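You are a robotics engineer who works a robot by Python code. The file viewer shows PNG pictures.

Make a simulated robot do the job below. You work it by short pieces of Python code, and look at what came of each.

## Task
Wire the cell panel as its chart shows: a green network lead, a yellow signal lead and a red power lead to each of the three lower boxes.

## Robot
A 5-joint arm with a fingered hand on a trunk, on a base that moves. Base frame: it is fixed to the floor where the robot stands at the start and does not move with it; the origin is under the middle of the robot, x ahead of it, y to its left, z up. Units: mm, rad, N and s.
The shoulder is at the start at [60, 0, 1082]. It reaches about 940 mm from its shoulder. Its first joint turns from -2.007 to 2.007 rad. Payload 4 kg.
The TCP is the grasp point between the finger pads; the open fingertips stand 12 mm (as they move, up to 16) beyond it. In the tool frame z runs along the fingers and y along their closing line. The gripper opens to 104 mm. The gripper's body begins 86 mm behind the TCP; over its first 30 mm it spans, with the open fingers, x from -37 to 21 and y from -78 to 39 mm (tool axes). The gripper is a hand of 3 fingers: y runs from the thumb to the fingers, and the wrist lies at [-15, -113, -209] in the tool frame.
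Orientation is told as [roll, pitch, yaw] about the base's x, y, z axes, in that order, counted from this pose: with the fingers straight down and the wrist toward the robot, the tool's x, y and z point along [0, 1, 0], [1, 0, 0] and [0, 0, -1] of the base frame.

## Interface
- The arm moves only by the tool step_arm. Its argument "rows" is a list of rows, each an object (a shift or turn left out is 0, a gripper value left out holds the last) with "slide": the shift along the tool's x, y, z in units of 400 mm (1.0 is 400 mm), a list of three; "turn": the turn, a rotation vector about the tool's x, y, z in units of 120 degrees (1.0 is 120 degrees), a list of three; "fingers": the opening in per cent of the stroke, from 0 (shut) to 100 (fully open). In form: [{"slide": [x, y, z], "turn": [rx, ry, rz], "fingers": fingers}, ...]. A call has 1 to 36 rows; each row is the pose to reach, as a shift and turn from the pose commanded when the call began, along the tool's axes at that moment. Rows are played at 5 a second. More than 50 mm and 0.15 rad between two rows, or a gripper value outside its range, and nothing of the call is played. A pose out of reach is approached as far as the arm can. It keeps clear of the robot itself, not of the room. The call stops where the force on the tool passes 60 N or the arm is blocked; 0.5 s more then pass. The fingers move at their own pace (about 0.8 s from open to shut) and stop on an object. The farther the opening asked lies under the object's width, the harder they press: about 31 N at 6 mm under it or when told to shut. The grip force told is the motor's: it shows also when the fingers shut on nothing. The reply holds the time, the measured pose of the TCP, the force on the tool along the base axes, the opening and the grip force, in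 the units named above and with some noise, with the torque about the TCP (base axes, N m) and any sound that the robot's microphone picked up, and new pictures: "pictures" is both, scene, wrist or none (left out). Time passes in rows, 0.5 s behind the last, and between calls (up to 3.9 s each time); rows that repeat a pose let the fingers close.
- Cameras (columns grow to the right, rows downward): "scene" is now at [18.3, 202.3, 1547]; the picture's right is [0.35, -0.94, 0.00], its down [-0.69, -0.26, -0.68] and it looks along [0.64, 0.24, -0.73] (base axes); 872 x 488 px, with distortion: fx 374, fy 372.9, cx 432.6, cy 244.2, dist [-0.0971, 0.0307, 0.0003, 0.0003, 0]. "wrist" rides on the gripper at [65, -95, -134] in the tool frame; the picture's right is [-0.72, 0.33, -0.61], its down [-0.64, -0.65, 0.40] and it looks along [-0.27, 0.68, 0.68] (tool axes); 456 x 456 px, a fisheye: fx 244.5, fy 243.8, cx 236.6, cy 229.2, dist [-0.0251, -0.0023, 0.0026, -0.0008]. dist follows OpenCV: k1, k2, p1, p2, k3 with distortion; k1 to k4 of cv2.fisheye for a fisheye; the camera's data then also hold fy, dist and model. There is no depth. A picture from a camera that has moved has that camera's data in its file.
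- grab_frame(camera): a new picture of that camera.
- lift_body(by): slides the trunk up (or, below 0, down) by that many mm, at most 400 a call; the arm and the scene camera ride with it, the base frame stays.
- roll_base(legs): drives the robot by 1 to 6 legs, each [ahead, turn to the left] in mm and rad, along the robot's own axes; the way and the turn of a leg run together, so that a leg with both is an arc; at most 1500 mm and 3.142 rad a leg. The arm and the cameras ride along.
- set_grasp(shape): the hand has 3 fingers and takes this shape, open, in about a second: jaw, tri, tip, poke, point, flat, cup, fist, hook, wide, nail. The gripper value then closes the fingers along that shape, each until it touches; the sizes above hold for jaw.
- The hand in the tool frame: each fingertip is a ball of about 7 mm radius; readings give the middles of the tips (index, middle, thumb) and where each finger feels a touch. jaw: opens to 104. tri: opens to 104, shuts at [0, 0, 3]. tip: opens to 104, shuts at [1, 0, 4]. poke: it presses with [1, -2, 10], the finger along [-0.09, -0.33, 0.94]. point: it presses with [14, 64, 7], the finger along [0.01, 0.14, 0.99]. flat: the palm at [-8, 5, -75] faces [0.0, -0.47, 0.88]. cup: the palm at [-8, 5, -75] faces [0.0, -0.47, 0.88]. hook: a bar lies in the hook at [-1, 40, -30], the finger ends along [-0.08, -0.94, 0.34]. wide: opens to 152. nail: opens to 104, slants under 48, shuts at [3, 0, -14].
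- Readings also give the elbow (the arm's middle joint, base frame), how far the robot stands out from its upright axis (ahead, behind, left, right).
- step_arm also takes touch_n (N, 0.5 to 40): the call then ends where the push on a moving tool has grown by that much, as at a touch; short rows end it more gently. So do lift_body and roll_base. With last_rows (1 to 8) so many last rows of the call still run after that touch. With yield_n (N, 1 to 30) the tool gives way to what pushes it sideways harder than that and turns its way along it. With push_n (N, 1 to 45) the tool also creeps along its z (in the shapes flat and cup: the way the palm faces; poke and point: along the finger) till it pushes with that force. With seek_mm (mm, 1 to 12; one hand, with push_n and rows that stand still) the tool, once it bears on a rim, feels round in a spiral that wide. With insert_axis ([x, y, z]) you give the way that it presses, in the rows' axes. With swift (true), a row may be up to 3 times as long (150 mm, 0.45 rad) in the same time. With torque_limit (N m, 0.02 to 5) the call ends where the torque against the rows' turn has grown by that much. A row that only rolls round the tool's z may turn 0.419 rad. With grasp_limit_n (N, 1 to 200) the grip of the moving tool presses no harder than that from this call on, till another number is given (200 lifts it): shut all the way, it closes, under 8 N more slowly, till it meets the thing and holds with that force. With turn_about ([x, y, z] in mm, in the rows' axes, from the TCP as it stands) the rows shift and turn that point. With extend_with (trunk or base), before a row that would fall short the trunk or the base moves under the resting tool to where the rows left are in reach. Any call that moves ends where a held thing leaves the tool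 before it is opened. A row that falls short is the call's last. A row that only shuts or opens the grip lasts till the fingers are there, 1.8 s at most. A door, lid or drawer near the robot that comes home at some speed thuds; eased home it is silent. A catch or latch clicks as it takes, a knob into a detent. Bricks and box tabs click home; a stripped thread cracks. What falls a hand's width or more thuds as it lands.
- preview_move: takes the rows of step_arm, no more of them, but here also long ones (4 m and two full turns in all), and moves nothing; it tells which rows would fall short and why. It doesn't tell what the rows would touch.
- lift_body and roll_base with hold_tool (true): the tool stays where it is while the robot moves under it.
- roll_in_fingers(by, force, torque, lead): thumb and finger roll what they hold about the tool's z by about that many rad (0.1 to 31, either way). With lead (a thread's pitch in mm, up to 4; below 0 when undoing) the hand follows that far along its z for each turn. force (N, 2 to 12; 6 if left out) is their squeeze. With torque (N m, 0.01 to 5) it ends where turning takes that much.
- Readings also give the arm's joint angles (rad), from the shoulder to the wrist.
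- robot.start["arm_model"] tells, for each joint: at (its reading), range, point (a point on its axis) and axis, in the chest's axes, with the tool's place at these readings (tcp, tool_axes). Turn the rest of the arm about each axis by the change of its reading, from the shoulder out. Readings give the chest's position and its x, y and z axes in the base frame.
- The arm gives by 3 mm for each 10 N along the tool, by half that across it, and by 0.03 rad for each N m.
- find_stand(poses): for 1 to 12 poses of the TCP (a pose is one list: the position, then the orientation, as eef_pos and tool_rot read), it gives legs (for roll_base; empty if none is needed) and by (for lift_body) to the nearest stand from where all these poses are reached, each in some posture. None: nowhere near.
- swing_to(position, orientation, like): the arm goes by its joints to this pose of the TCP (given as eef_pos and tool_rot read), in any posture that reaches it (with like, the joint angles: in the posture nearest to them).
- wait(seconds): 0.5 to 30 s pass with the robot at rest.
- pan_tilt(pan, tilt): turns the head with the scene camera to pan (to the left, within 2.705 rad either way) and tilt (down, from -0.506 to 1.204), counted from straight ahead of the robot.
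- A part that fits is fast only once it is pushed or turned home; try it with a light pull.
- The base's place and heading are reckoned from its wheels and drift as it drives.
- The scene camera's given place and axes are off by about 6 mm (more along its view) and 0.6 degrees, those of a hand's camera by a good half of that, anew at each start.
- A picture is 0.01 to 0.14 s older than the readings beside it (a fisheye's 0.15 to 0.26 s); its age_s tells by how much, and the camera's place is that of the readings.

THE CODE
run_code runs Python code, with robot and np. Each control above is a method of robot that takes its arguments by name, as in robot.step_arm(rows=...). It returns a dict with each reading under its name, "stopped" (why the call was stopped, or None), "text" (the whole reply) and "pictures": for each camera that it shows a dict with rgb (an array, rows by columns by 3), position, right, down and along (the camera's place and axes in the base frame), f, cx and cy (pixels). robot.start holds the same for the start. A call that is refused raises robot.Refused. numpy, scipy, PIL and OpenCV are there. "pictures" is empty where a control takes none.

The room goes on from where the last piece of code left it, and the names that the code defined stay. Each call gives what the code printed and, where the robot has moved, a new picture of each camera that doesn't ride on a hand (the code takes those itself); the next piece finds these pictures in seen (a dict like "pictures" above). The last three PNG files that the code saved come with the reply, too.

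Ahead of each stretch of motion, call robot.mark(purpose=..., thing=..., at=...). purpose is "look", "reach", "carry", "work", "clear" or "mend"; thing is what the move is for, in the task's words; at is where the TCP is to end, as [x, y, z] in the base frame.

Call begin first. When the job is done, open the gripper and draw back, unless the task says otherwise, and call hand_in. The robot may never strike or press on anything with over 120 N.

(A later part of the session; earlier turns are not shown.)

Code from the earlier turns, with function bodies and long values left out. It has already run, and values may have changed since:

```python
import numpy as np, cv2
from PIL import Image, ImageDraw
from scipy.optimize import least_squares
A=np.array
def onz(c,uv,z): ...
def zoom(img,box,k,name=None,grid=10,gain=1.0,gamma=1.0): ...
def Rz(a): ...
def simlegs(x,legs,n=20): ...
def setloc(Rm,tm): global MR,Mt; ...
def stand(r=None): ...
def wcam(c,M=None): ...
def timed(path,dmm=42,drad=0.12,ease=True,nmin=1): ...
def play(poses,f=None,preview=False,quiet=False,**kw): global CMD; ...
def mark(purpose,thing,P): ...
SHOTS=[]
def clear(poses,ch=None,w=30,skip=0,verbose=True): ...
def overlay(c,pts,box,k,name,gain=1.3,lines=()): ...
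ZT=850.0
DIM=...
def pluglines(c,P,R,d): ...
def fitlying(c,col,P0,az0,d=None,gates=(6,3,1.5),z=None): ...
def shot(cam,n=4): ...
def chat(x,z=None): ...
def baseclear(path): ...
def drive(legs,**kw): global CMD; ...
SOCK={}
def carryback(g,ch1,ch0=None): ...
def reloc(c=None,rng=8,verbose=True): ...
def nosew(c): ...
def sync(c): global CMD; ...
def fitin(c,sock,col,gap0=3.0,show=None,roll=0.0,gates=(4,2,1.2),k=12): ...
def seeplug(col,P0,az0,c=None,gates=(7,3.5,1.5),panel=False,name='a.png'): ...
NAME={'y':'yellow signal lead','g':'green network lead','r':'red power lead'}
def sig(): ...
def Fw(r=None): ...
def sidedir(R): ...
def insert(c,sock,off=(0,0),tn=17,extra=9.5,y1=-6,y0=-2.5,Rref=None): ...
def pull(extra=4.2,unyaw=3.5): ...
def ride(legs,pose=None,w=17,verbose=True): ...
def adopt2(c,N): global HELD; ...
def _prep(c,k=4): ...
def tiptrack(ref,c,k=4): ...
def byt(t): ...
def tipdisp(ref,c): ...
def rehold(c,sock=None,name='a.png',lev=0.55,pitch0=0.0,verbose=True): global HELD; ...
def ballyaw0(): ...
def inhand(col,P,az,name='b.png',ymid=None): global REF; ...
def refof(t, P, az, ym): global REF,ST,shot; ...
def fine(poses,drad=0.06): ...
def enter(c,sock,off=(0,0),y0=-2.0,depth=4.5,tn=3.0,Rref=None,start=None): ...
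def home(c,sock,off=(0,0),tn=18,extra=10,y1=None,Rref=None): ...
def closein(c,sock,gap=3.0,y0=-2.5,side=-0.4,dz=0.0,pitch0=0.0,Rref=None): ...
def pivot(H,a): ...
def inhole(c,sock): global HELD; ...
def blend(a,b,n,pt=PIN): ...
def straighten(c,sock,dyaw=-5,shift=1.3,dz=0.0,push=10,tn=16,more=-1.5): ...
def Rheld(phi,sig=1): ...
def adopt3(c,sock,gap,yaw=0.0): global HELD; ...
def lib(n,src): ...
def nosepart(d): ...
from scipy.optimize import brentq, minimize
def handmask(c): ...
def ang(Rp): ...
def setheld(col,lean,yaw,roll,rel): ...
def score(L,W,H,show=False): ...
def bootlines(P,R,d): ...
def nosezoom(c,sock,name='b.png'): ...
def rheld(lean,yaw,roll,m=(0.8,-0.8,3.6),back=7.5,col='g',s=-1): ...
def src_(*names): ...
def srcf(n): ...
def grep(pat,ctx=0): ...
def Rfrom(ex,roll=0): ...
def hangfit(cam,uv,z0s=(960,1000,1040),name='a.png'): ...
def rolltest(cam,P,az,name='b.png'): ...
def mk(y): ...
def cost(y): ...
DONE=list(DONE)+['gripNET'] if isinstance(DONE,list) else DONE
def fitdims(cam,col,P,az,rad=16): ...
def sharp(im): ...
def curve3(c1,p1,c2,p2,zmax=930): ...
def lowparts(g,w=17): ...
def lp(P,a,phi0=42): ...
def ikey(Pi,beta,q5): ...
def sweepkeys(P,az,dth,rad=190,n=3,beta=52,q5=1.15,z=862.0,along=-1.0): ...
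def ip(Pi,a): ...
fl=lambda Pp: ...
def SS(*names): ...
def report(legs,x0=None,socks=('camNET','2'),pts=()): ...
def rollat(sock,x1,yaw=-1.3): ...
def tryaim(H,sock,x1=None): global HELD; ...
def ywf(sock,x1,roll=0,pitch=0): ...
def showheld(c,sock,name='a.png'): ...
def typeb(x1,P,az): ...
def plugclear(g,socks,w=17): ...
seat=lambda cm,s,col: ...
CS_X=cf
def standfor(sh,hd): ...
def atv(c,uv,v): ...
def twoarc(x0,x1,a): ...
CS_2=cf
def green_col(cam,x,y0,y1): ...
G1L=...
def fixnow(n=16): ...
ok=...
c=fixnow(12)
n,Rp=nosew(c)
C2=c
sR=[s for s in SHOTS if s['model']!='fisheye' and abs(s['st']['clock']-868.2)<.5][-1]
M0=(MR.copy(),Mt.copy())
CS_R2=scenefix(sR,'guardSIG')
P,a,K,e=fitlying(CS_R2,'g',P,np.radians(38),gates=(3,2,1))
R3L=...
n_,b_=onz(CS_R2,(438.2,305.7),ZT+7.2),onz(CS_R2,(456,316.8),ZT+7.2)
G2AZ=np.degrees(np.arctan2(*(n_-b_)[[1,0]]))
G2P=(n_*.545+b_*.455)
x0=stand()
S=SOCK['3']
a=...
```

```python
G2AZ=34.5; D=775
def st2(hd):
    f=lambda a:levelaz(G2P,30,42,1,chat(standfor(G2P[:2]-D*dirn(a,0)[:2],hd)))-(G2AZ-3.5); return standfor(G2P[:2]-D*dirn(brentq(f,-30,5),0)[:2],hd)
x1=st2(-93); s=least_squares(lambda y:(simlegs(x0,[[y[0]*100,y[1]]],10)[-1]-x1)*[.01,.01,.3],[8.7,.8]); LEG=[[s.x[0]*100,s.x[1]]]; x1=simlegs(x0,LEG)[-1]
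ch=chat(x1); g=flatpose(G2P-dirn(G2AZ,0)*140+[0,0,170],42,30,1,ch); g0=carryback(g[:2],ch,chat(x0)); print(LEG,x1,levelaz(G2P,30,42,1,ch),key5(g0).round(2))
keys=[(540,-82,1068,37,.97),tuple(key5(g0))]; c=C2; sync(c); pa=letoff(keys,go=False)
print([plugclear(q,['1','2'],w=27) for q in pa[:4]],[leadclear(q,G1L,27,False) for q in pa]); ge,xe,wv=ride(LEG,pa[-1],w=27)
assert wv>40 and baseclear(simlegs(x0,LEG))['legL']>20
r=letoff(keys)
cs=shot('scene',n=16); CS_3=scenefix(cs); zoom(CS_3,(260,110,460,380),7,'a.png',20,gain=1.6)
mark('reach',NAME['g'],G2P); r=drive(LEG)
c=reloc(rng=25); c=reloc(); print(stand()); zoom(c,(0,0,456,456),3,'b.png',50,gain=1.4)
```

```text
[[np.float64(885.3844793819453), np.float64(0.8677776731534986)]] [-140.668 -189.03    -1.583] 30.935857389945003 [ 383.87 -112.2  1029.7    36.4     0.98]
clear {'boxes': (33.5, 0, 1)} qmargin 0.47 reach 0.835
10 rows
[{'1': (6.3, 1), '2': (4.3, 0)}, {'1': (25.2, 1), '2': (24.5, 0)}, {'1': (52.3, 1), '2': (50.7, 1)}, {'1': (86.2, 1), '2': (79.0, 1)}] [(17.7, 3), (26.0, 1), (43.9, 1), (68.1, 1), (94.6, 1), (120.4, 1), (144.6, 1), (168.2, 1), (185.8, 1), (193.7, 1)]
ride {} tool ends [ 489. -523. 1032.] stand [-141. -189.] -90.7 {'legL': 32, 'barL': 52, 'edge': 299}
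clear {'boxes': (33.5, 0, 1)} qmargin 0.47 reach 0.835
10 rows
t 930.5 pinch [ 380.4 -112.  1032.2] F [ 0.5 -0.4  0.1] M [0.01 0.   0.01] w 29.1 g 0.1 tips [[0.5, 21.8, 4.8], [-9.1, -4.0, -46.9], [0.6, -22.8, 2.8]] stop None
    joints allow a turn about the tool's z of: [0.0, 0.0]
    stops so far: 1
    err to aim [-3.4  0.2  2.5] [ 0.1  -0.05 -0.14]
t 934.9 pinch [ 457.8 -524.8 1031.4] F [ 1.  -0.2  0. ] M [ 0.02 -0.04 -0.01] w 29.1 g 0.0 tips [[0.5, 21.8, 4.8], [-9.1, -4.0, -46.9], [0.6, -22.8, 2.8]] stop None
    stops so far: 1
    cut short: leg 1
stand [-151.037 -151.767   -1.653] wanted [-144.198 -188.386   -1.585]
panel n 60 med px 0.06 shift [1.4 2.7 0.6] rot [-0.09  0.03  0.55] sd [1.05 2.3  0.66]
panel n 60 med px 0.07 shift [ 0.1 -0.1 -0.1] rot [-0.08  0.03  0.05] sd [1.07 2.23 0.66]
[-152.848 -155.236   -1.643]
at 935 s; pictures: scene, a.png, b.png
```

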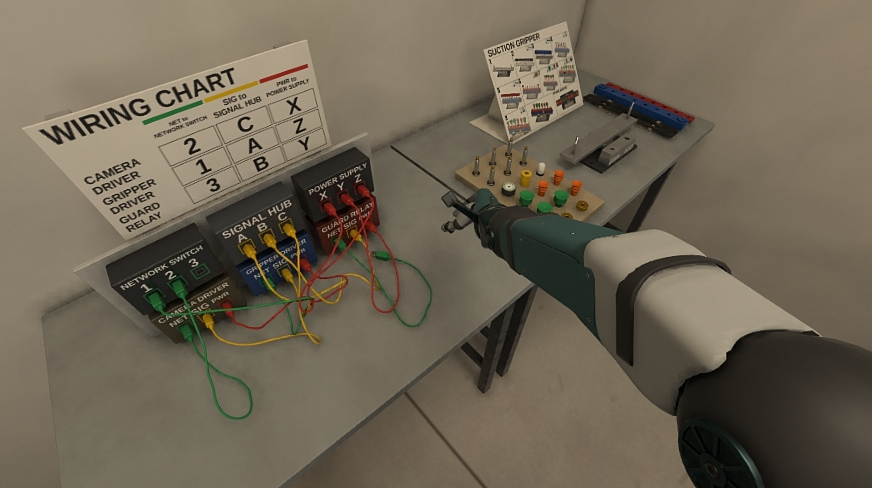

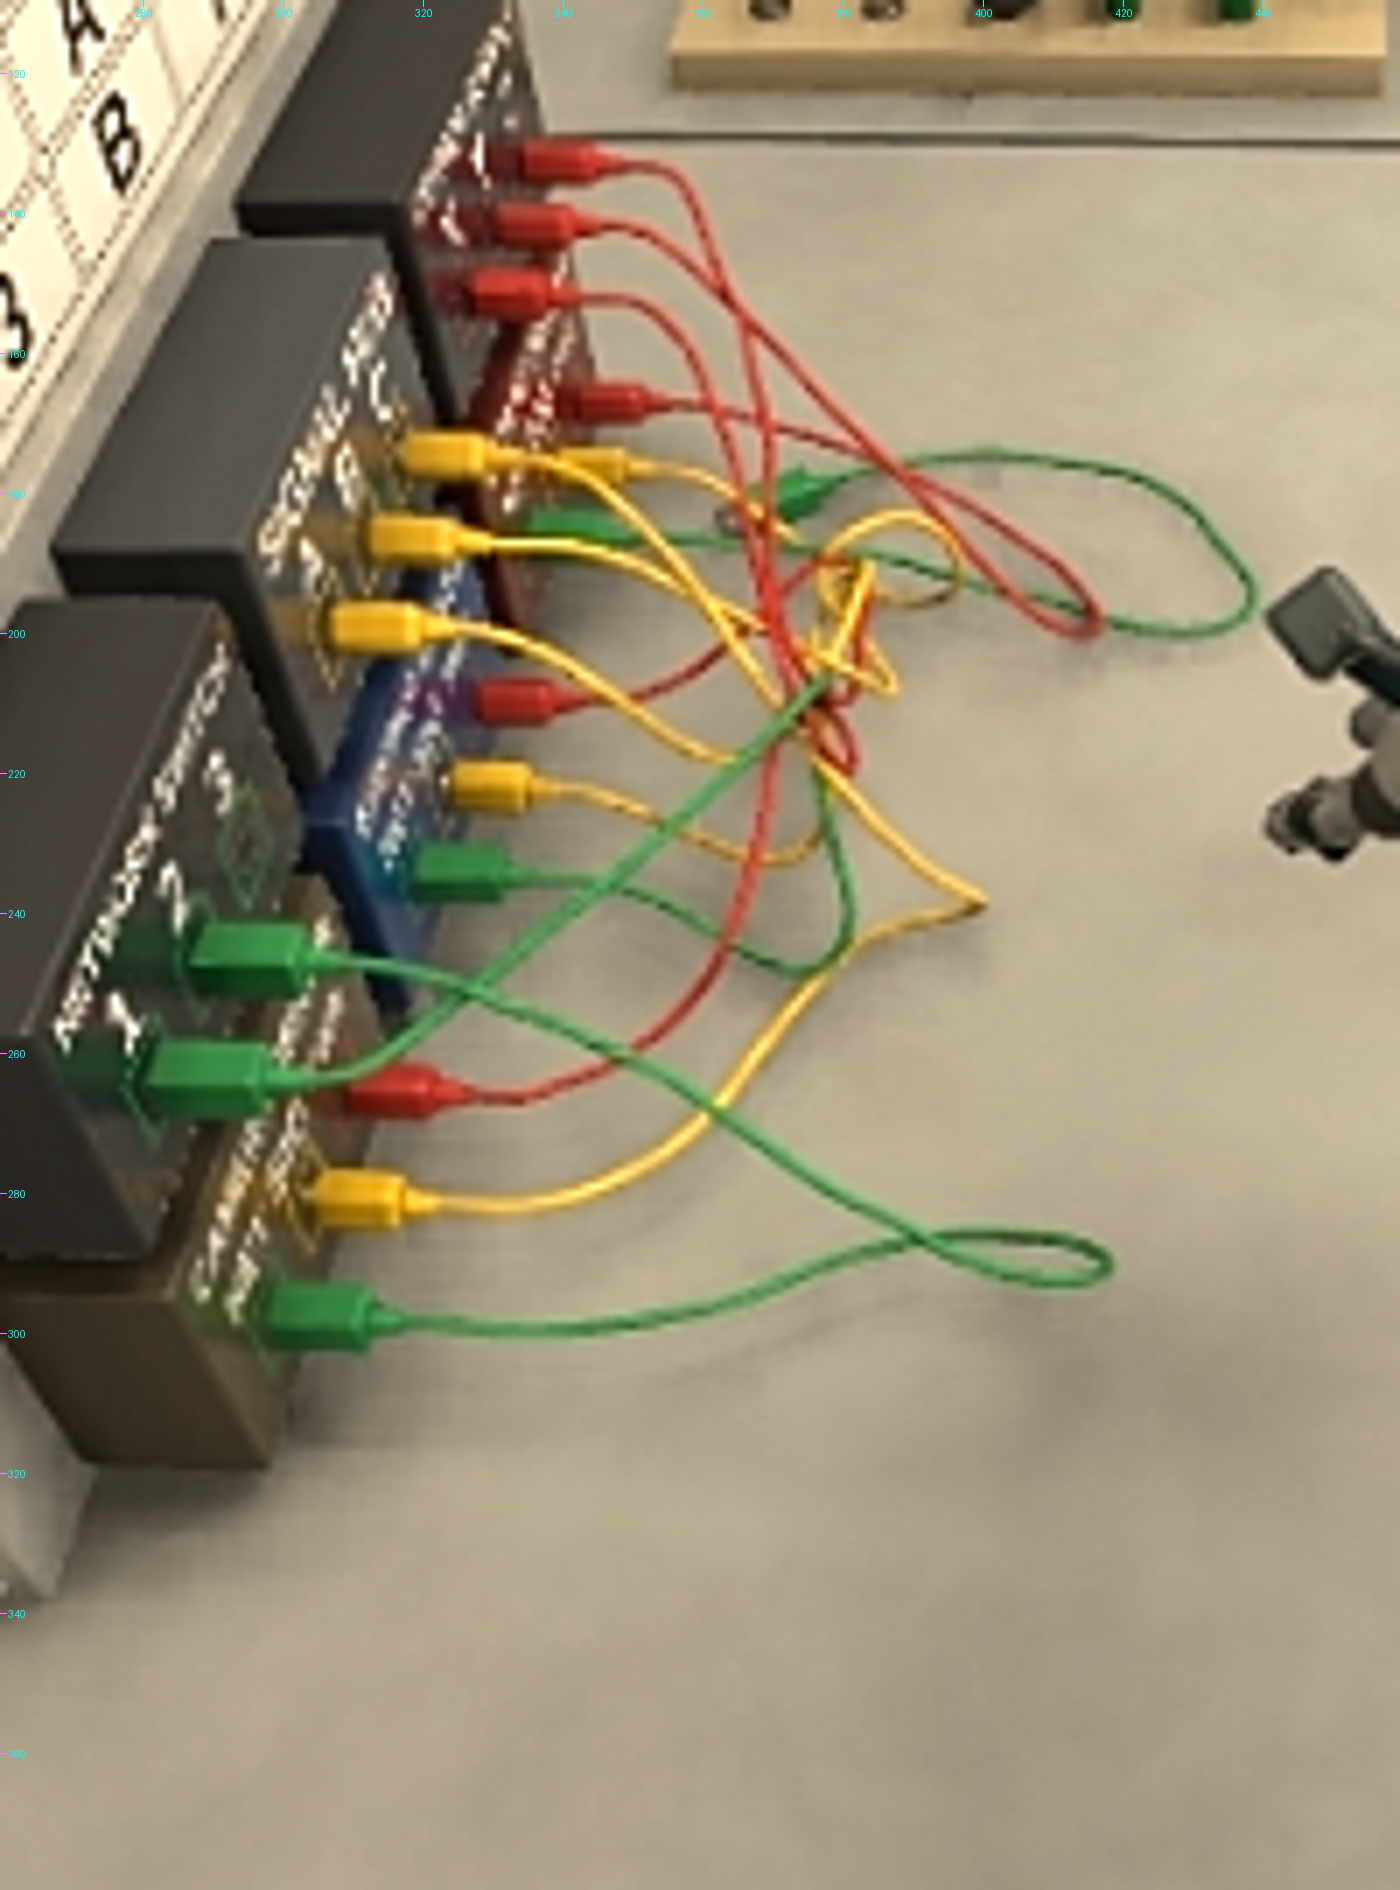

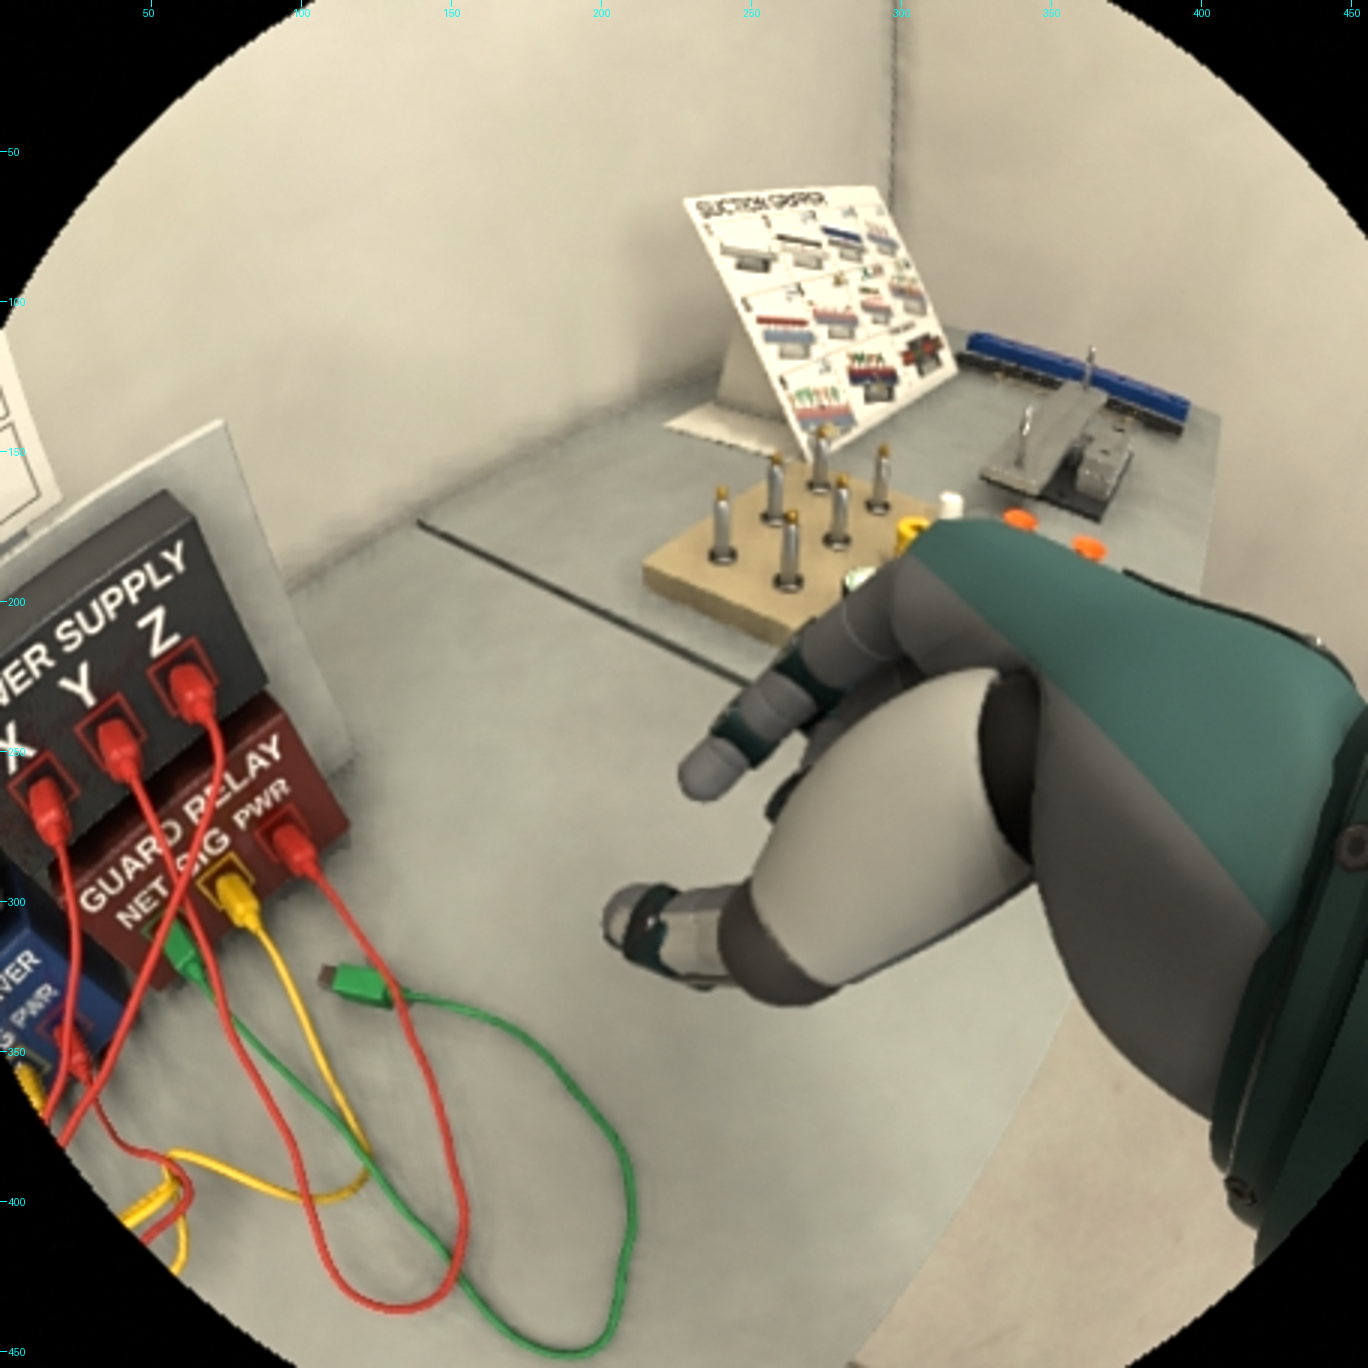

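```python
print(r['text'][:900]); 
cw=reloc(shot('wrist',n=12)); P,a,K,e=fitlying(cw['fix'],'g',G2P,np.radians(35),gates=(3,2,1)); print(P.round(1),np.degrees(a).round(1),len(K),e)
(P,Rp),x,K,e,sd=edgefit(cw['fix'],P,Rz(a),DIM['g'],E6[[0,1,5]],iters=(2,1.2)); print(P.round(1),np.degrees(np.arctan2(Rp[1,0],Rp[0,0])).round(1),len(K),e); showbox(cw['fix'],P,Rp,K,'a.png')
cs=shot('scene',n=24); CS_4=scenefix(cs,'guardSIG'); P_,a_,K,e=fitlying(CS_4,'g',G2P,np.radians(35),gates=(3,2,1)); print(P_.round(1),np.degrees(a_).round(1),len(K),e)
zoom(CS_4,(230,190,440,360),9,'b.png',10,gain=1.6)
print([round(levelaz(G2P,30,ph,1),1) for ph in (32,36,40,44)])
```

```text
clock: 934.9
eef_pos: [665.9, -128.3, 1034.2]
tool_rot: [0.733, 0.002, -0.592]
force: [0.9, 0.5, 0.0]
moment: [0.04, -0.02, -0.01]
grip_width: 29.1
grasp_force: 0.0
shape: tip
fingertips: [[0.5, 21.8, 4.8], [-9.1, -4.0, -46.9], [0.6, -22.8, 2.8]]
joint angles: [-1.121, 0.492, 0.0, 1.717, 0.0, -0.003, 0.983]
elbow: [181.7, -231.4, 1362.2]
trunk travel left (down, up): [-593.0, 397.0]
robot x, y, heading: [-39.4, -212.6, -0.988]
stands out: [393.0, 286.0, 655.0, 326.0]
chest position: [-41.8, -208.5, 1080.6]
chest axes: [[0.5536, -0.8328, -0.0009], [0.8328, 0.5536, -0.0003], [0.0007, -0.0006, 1.0]]
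head pan, tilt: [0.918, 0.848]
stops so far: 1
cut short: leg 1
panel n 59 med px 0.07 shift [ 0.1  0.3 -0. ] rot [-0.09  0.03 -0.02] sd [1.07 2.25 0.67]
[ 608.2 -441.7  857.2] 33.6 50 0.3361187687721026
[ 607.4 -440.9  857.2] 33.3 91 0.10547271389848754
[ 605.5 -442.3  857.2] 29.8 46 0.4288713061576572
[np.float64(35.6), np.float64(32.6), np.float64(30.1), np.float64(27.8)]
at 935 s; pictures: a.png, b.png
```

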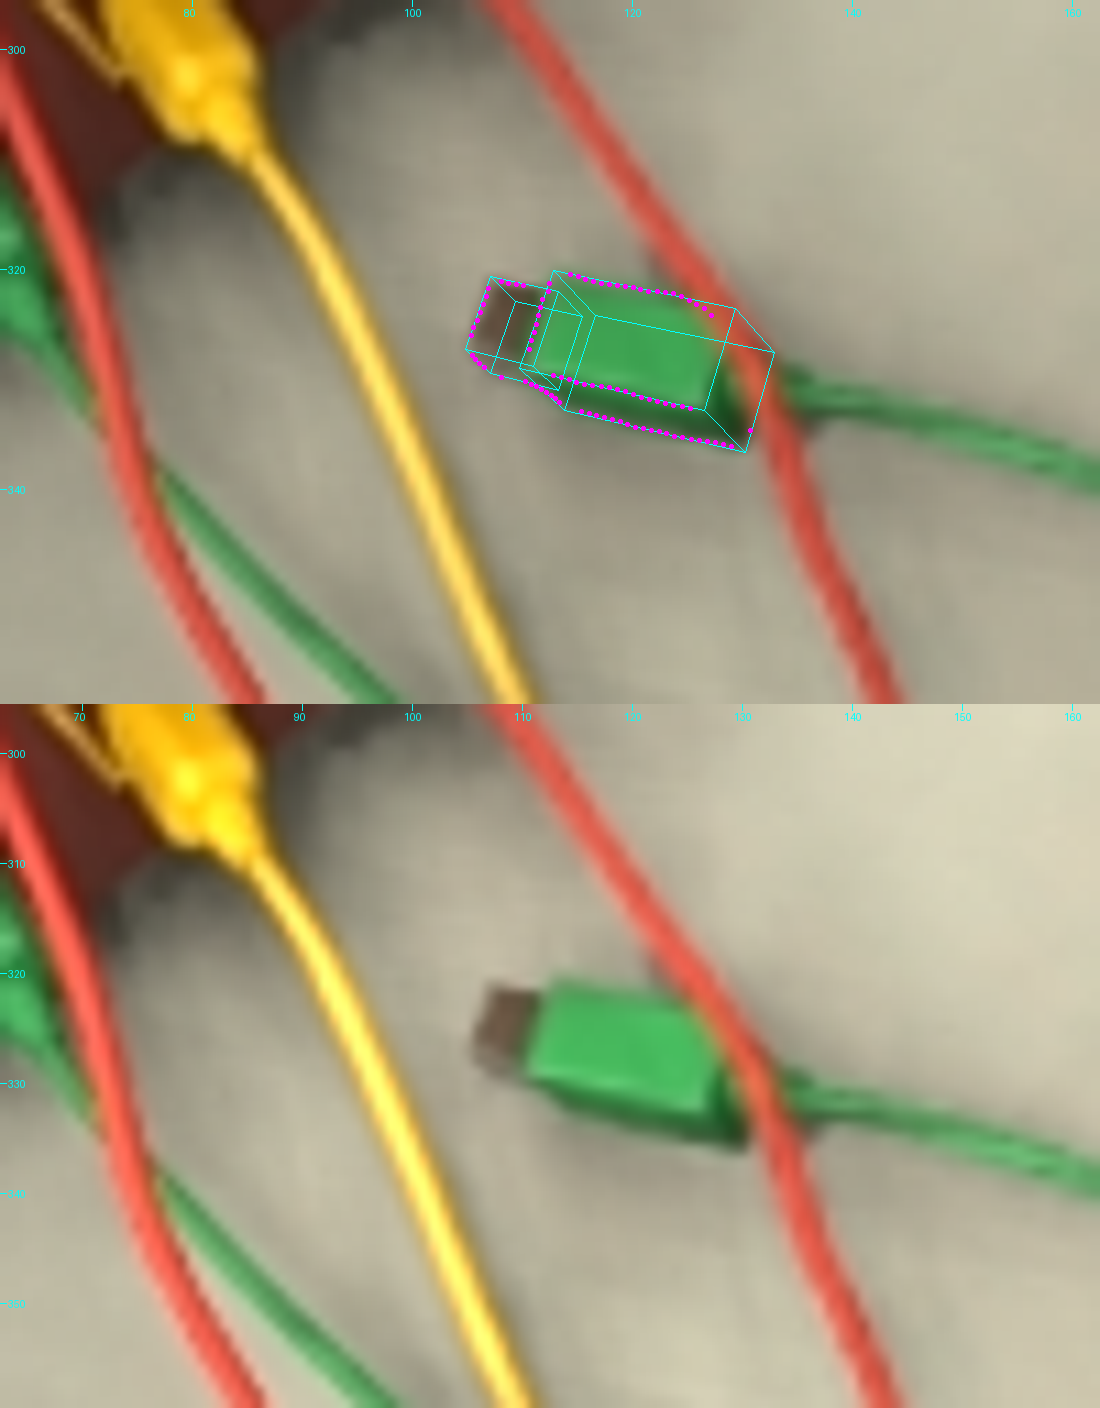

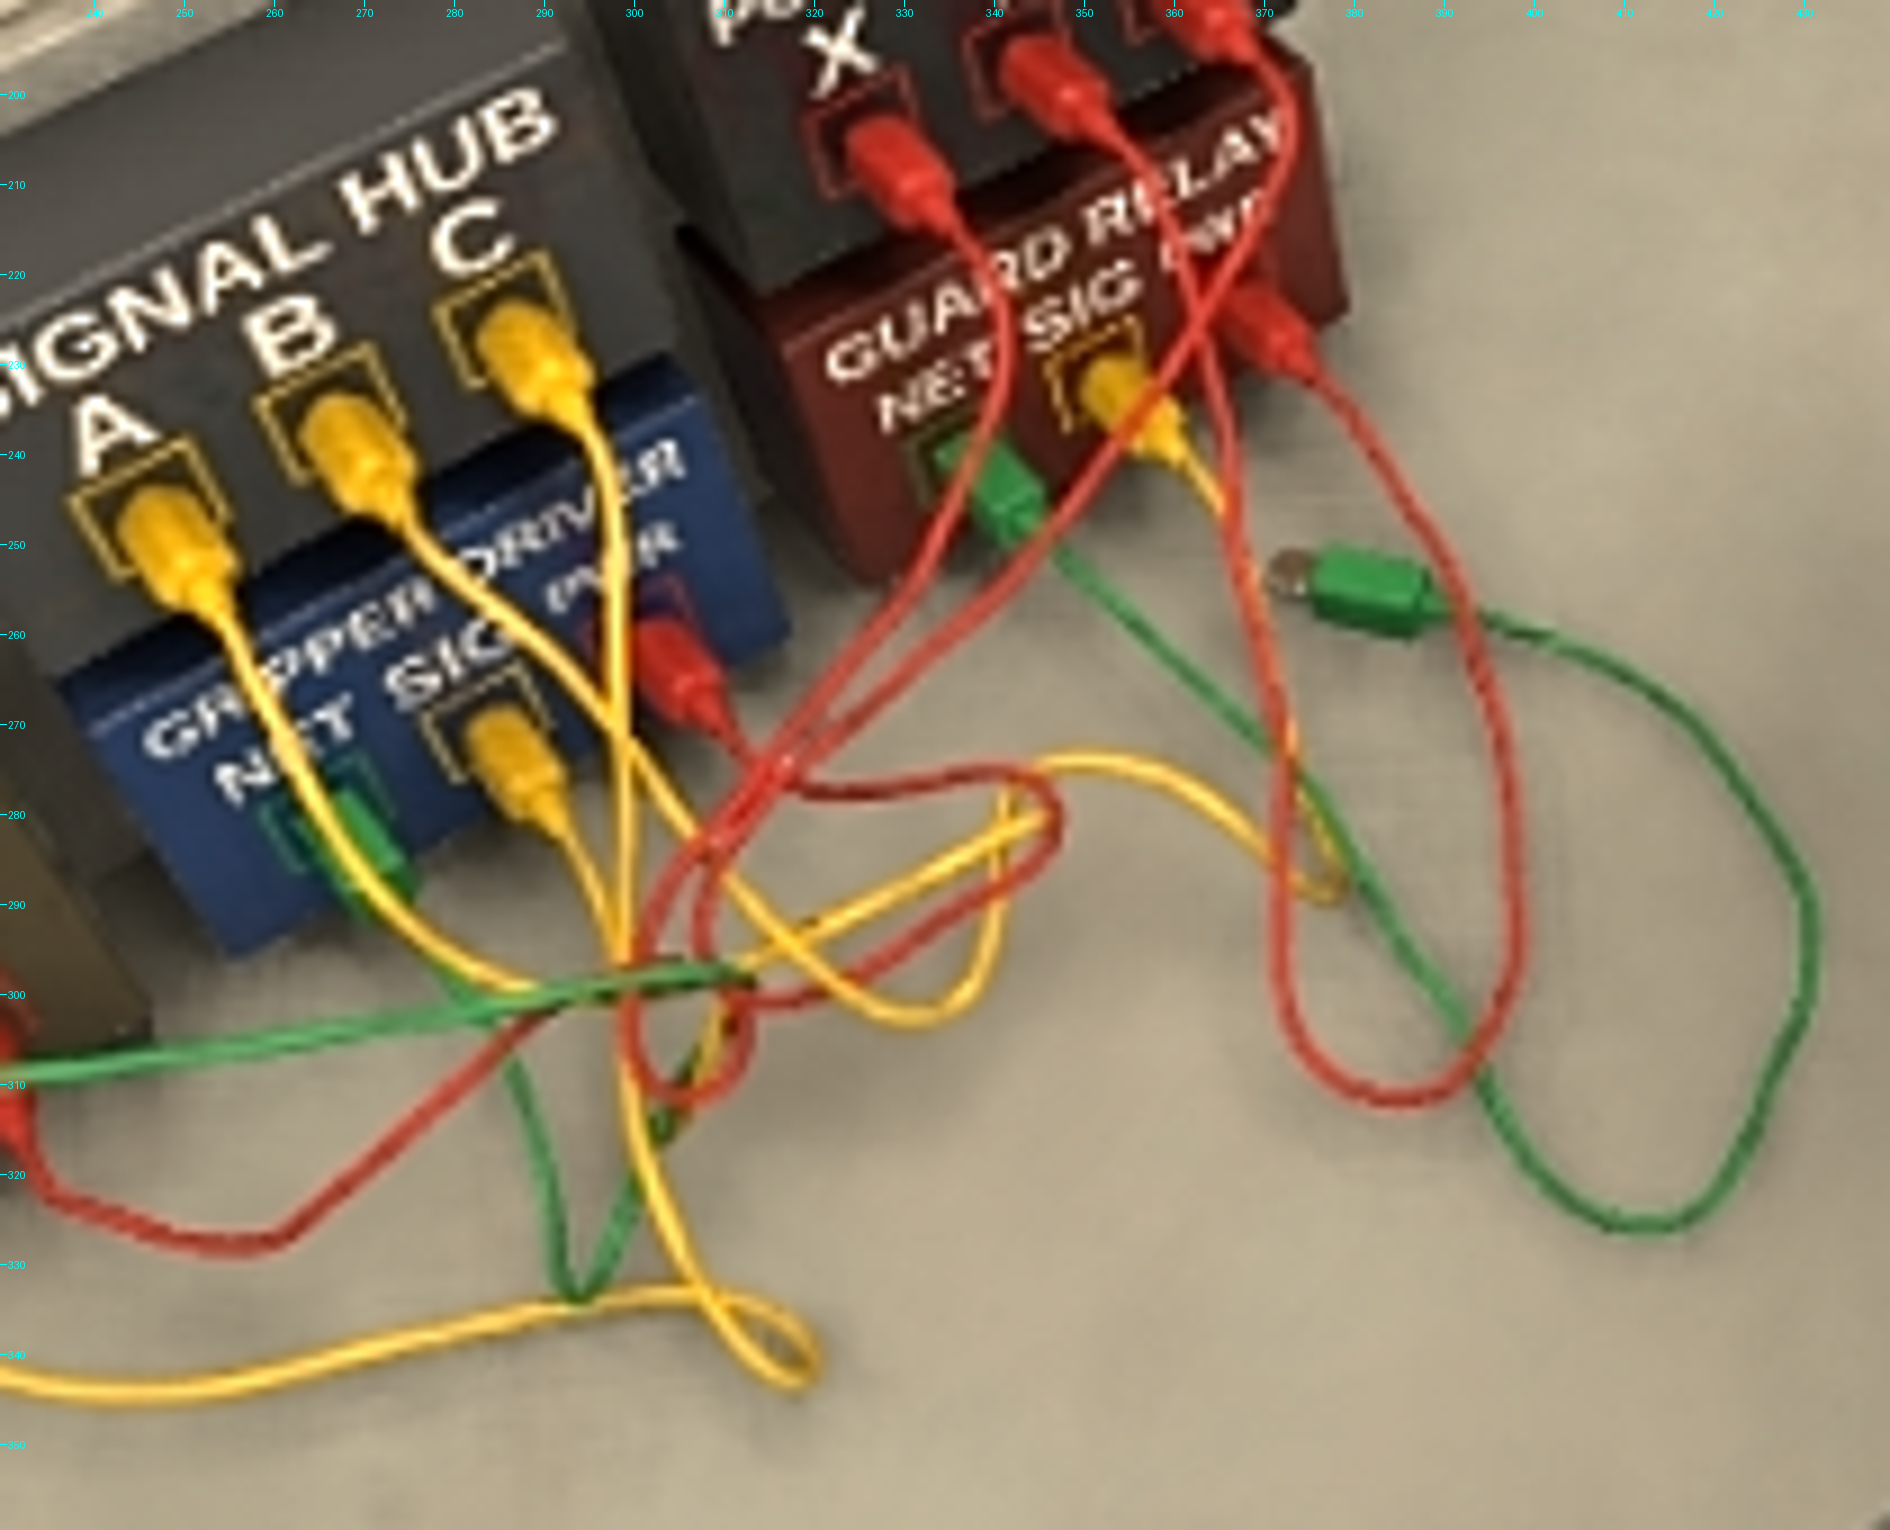

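```python
cw2=shot('wrist',n=40); O=Image.new('RGB',(1900,1000)); O.paste(zoom(cw2,(30,365,100,435),14,None,10,gain=1.6),(0,0)); cs=shot('scene',n=60); O.paste(zoom(cs,(315,262,360,310),20,None,5,gain=1.6),(1000,0)); O.save('a.png')
```

```text
at 935 s; pictures: a.png
```

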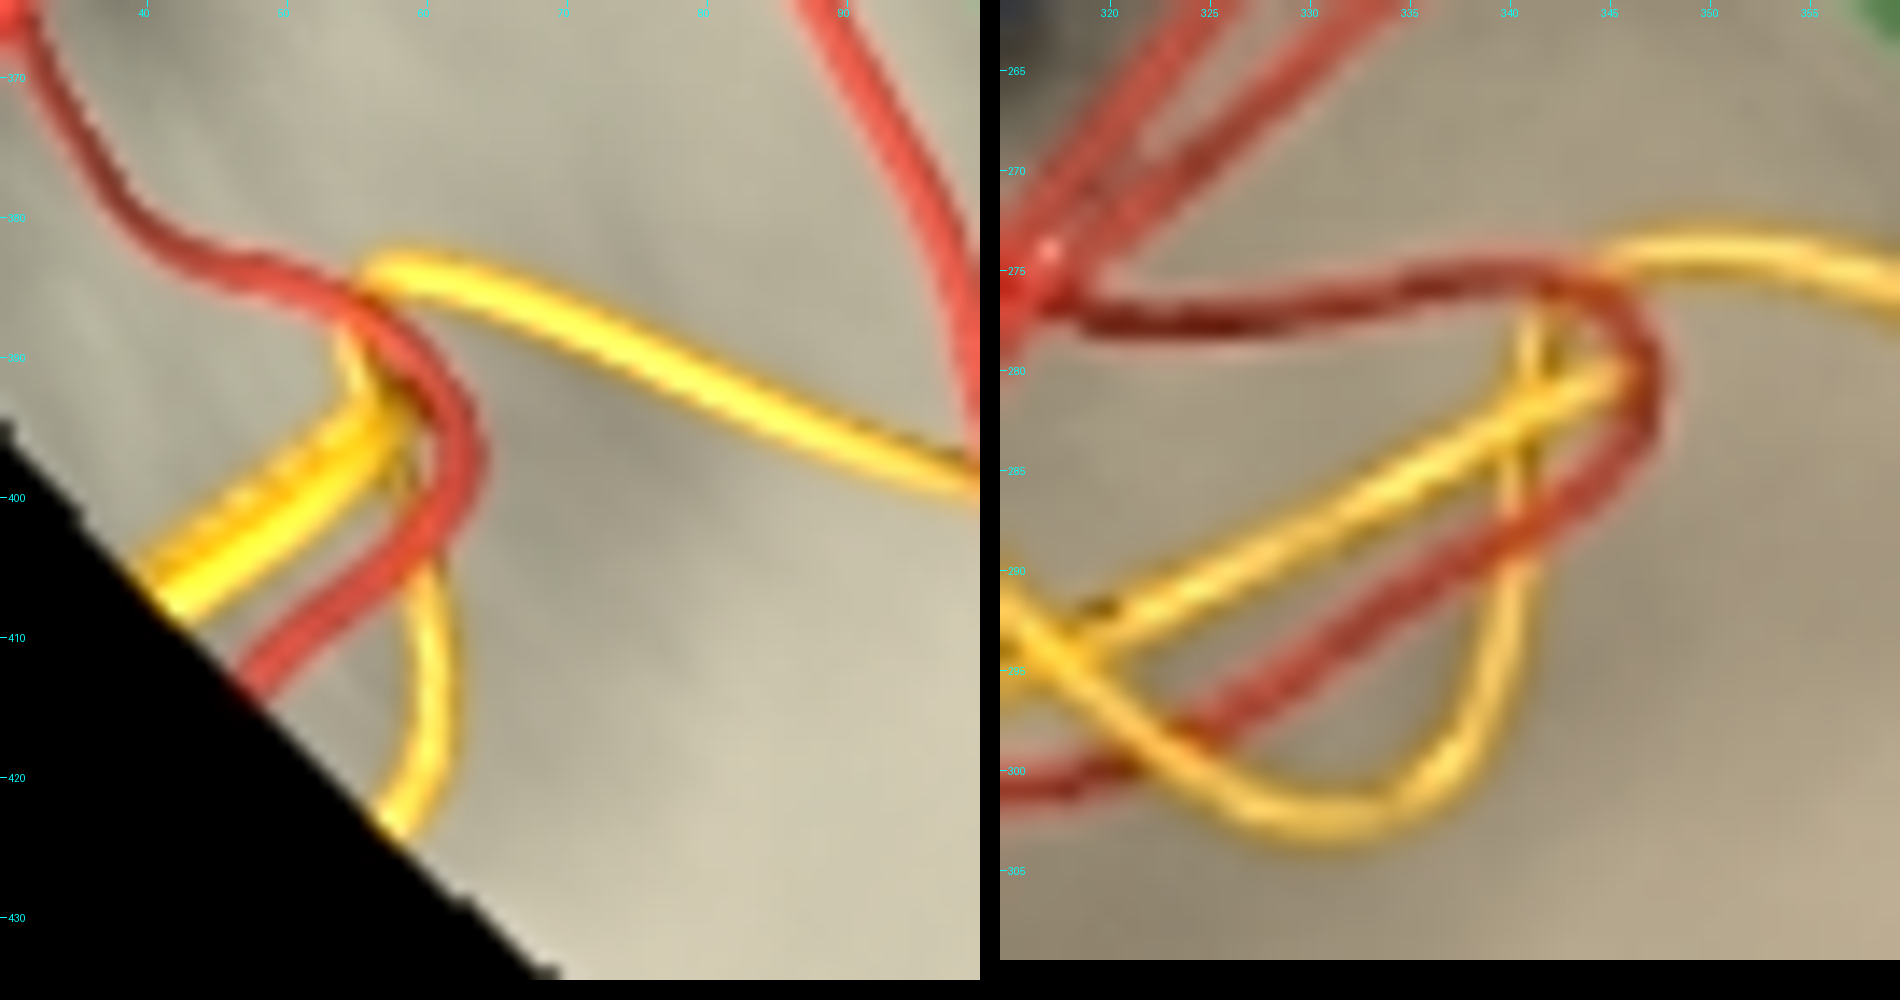

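```python
G2P=A([607.4,-440.9,859.7]); G2AZ=33.3; c=cw; sync(c); u_=dirn(G2AZ,0)
k=lambda t,z:key5(flatpose(G2P-u_*t+[0,0,z-859.7],41.3,27,1)[:2])
pa=timed(path5([k(112,915),k(78,869)]),dmm=32,drad=.12); clear(pa,w=27)
R3F=np.r_[R3L[:,:3],[[495,-405,857],[478,-378,858],[472,-359,863],[493,-352,866],[524,-372,885],[567,-392,937],[607,-408,984]]]
print([leadclear(g,R3F,27,False) for g in pa])
mark('reach',NAME['g'],G2P); r=play(pa+pa[-1:],f=27)
c=reloc(verbose=False); c,P,az=seeplug('g',G2P,G2AZ,panel=True,spread=(0,-4,4),gates=(4,2.5,1.5)); zoom(c,(0,0,456,456),3,'b.png',50,gain=1.4)
```

```text
clear {'table': (12.0, 7, 1)} qmargin 0.73 reach 0.811
[(167.1, 1), (152.4, 1), (127.4, 1), (98.7, 1), (70.5, 1), (43.4, 1), (24.3, 1), (16.8, 1)]
t 937.0 pinch [ 540.4 -480.8  869.5] F [-0.3  0.1  0.5] M [ 0.03  0.02 -0.03] w 29.1 g 0.2 tips [[0.5, 21.8, 4.8], [-9.1, -4.0, -46.9], [0.6, -22.8, 2.8]] stop None
    joints allow a turn about the tool's z of: [0.0, 0.0]
    stops so far: 1
    err to aim [-1.8  2.9  0.5] [ 0.31  0.01 -0.15]
panel n 68 med px 0.05 shift [ 0.1  0.4 -0.1] rot [-0.19  0.06  0.01] sd [0.41 1.36 0.72]
plug [ 607.4 -441.   857.2] az 33.7 n 112 e 0.15 pinch rel [-76.8   0.9  12.1] phi 41.1 hand az 24.8
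at 937 s; pictures: scene, a.png, b.png
```

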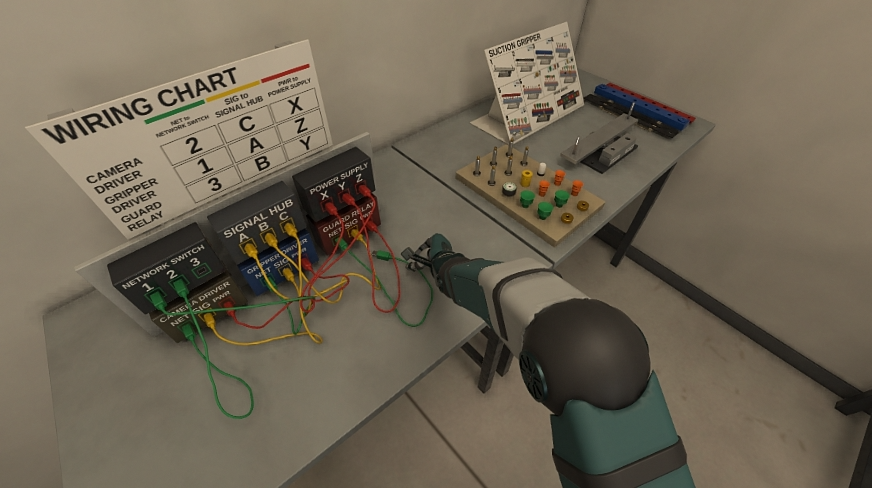

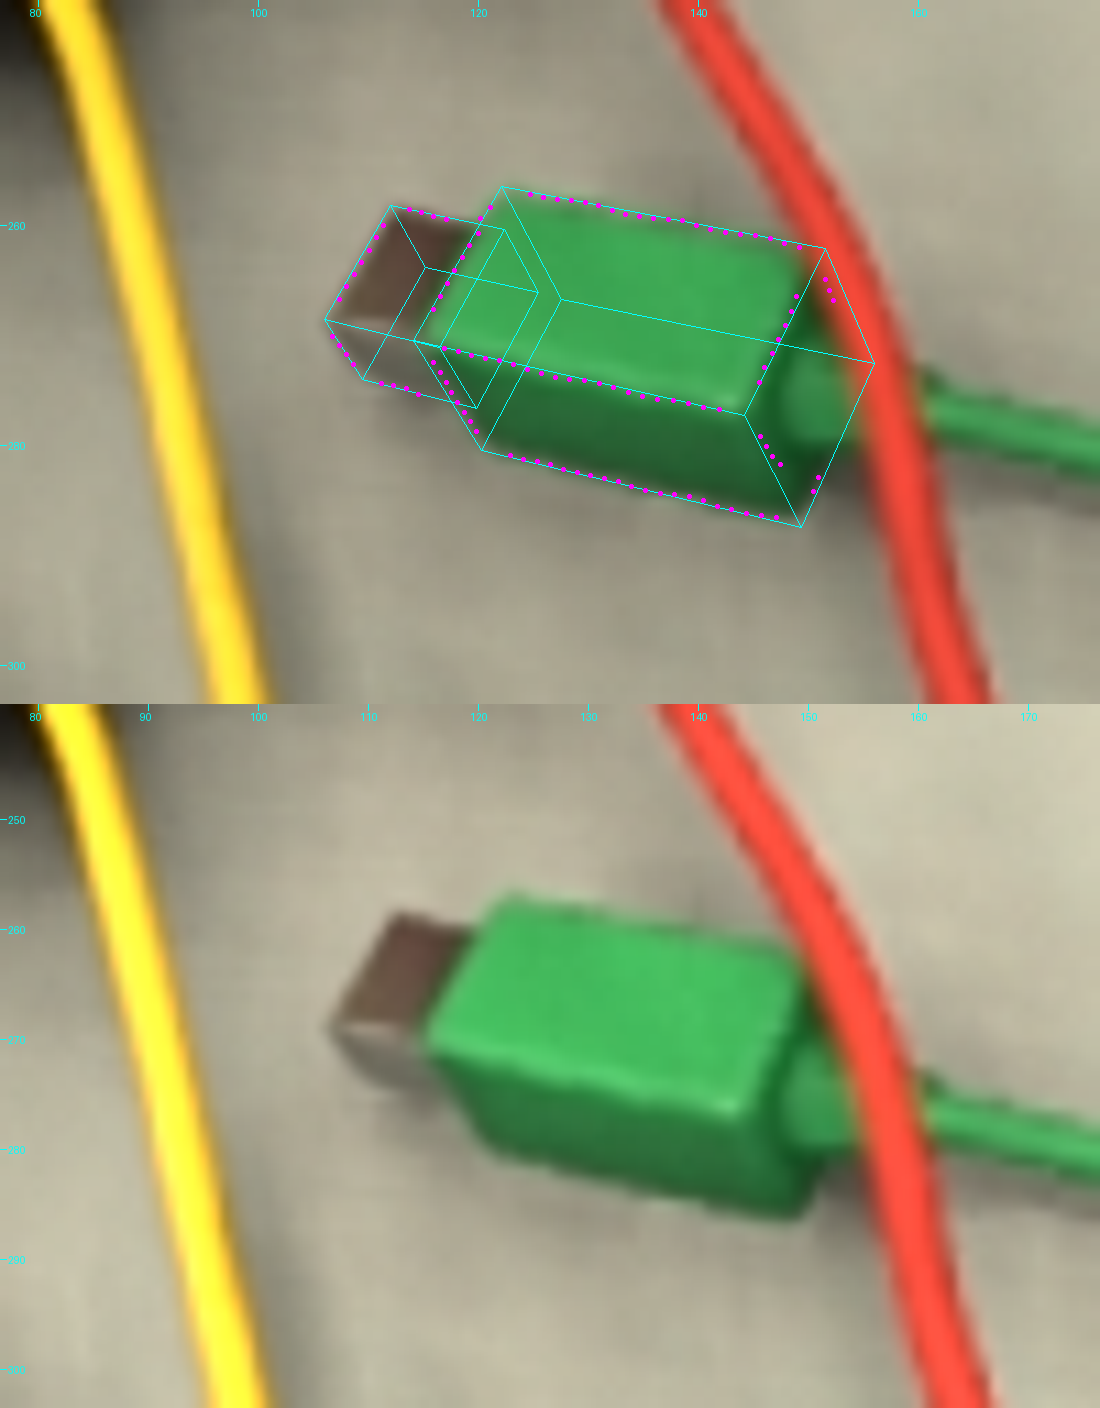

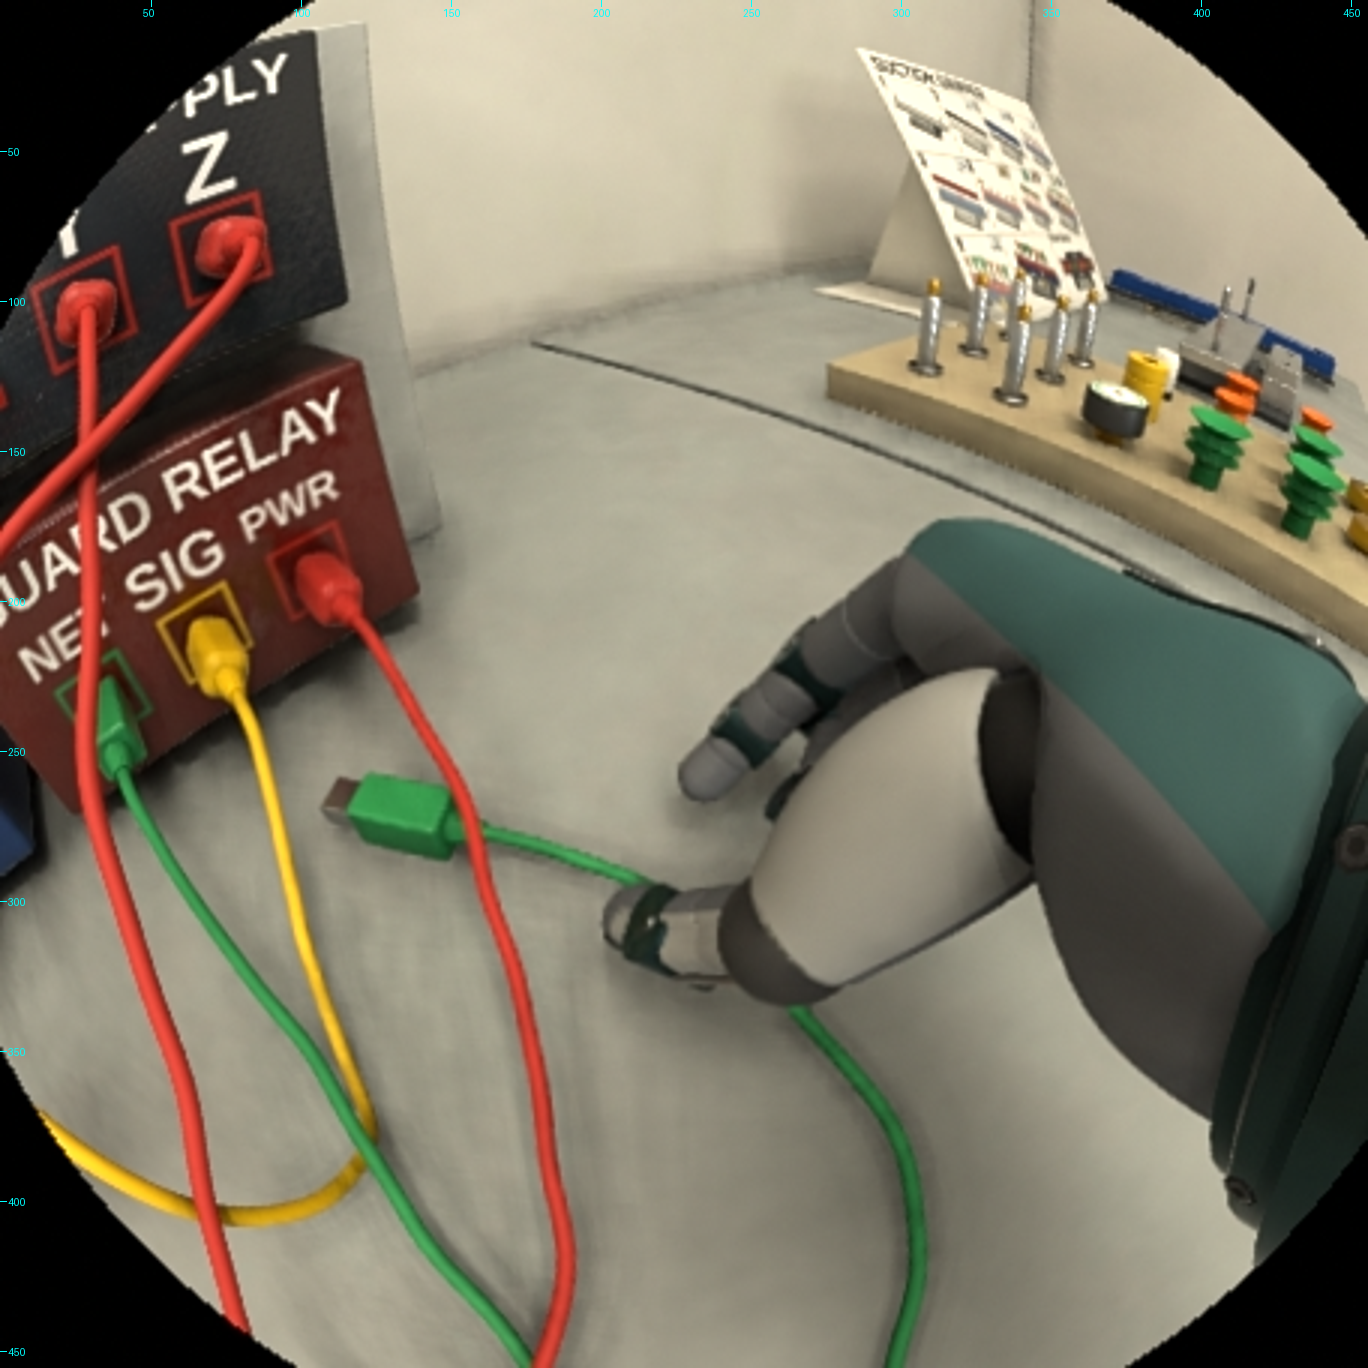

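```python
G2P=A([P[0],P[1],859.7]); G2AZ=np.degrees(az); u_=dirn(G2AZ,0); sync(c)
ts=[72,66,59,52,45,38,31,24,17,11,6,2.5]; zs=[866.5,864,863,863,863,863,863,863,863,863,863,863]
pa=[flatpose(G2P-u_*t+[0,0,z-859.7],41.2,27,1)[:2] for t,z in zip(ts,zs)]; clear(pa,w=27)
r=play(pa+pa[-1:],f=27,touch_n=3)
c=reloc(verbose=False); c,P,az=seeplug('g',G2P,G2AZ,panel=True,spread=(0,-4,4),gates=(4,2.5,1.5)); zoom(c,(0,0,456,456),3,'b.png',50,gain=1.4)
cs=shot('scene',n=12); zoom(cs,(330,200,450,320),12,'c.png',10,gain=1.6)
```

```text
clear {'table': (6.0, 2, 0)} qmargin 0.65 reach 0.876
t 940.5 pinch [ 606.5 -442.3  863.1] F [-0.5  0.  -0.7] M [-0.01  0.01 -0.01] w 29.0 g 0.1 tips [[0.5, 21.8, 4.8], [-9.1, -4.0, -46.9], [0.6, -22.8, 2.8]] stop None
    joints allow a turn about the tool's z of: [0.0, 0.0]
    stops so far: 1
    err to aim [1.2 0.1 0. ] [ 0.24 -0.19 -0.22]
panel n 96 med px 0.06 shift [ 0.2  0.5 -0.1] rot [-0.2   0.07 -0.01] sd [0.25 0.31 0.42]
plug [ 607.5 -441.5  857.2] az 34.2 n 72 e 0.17 pinch rel [-2.8  0.5  6.1] phi 41.2 hand az 29.4
at 940 s; pictures: scene, a.png, b.png, c.png
```

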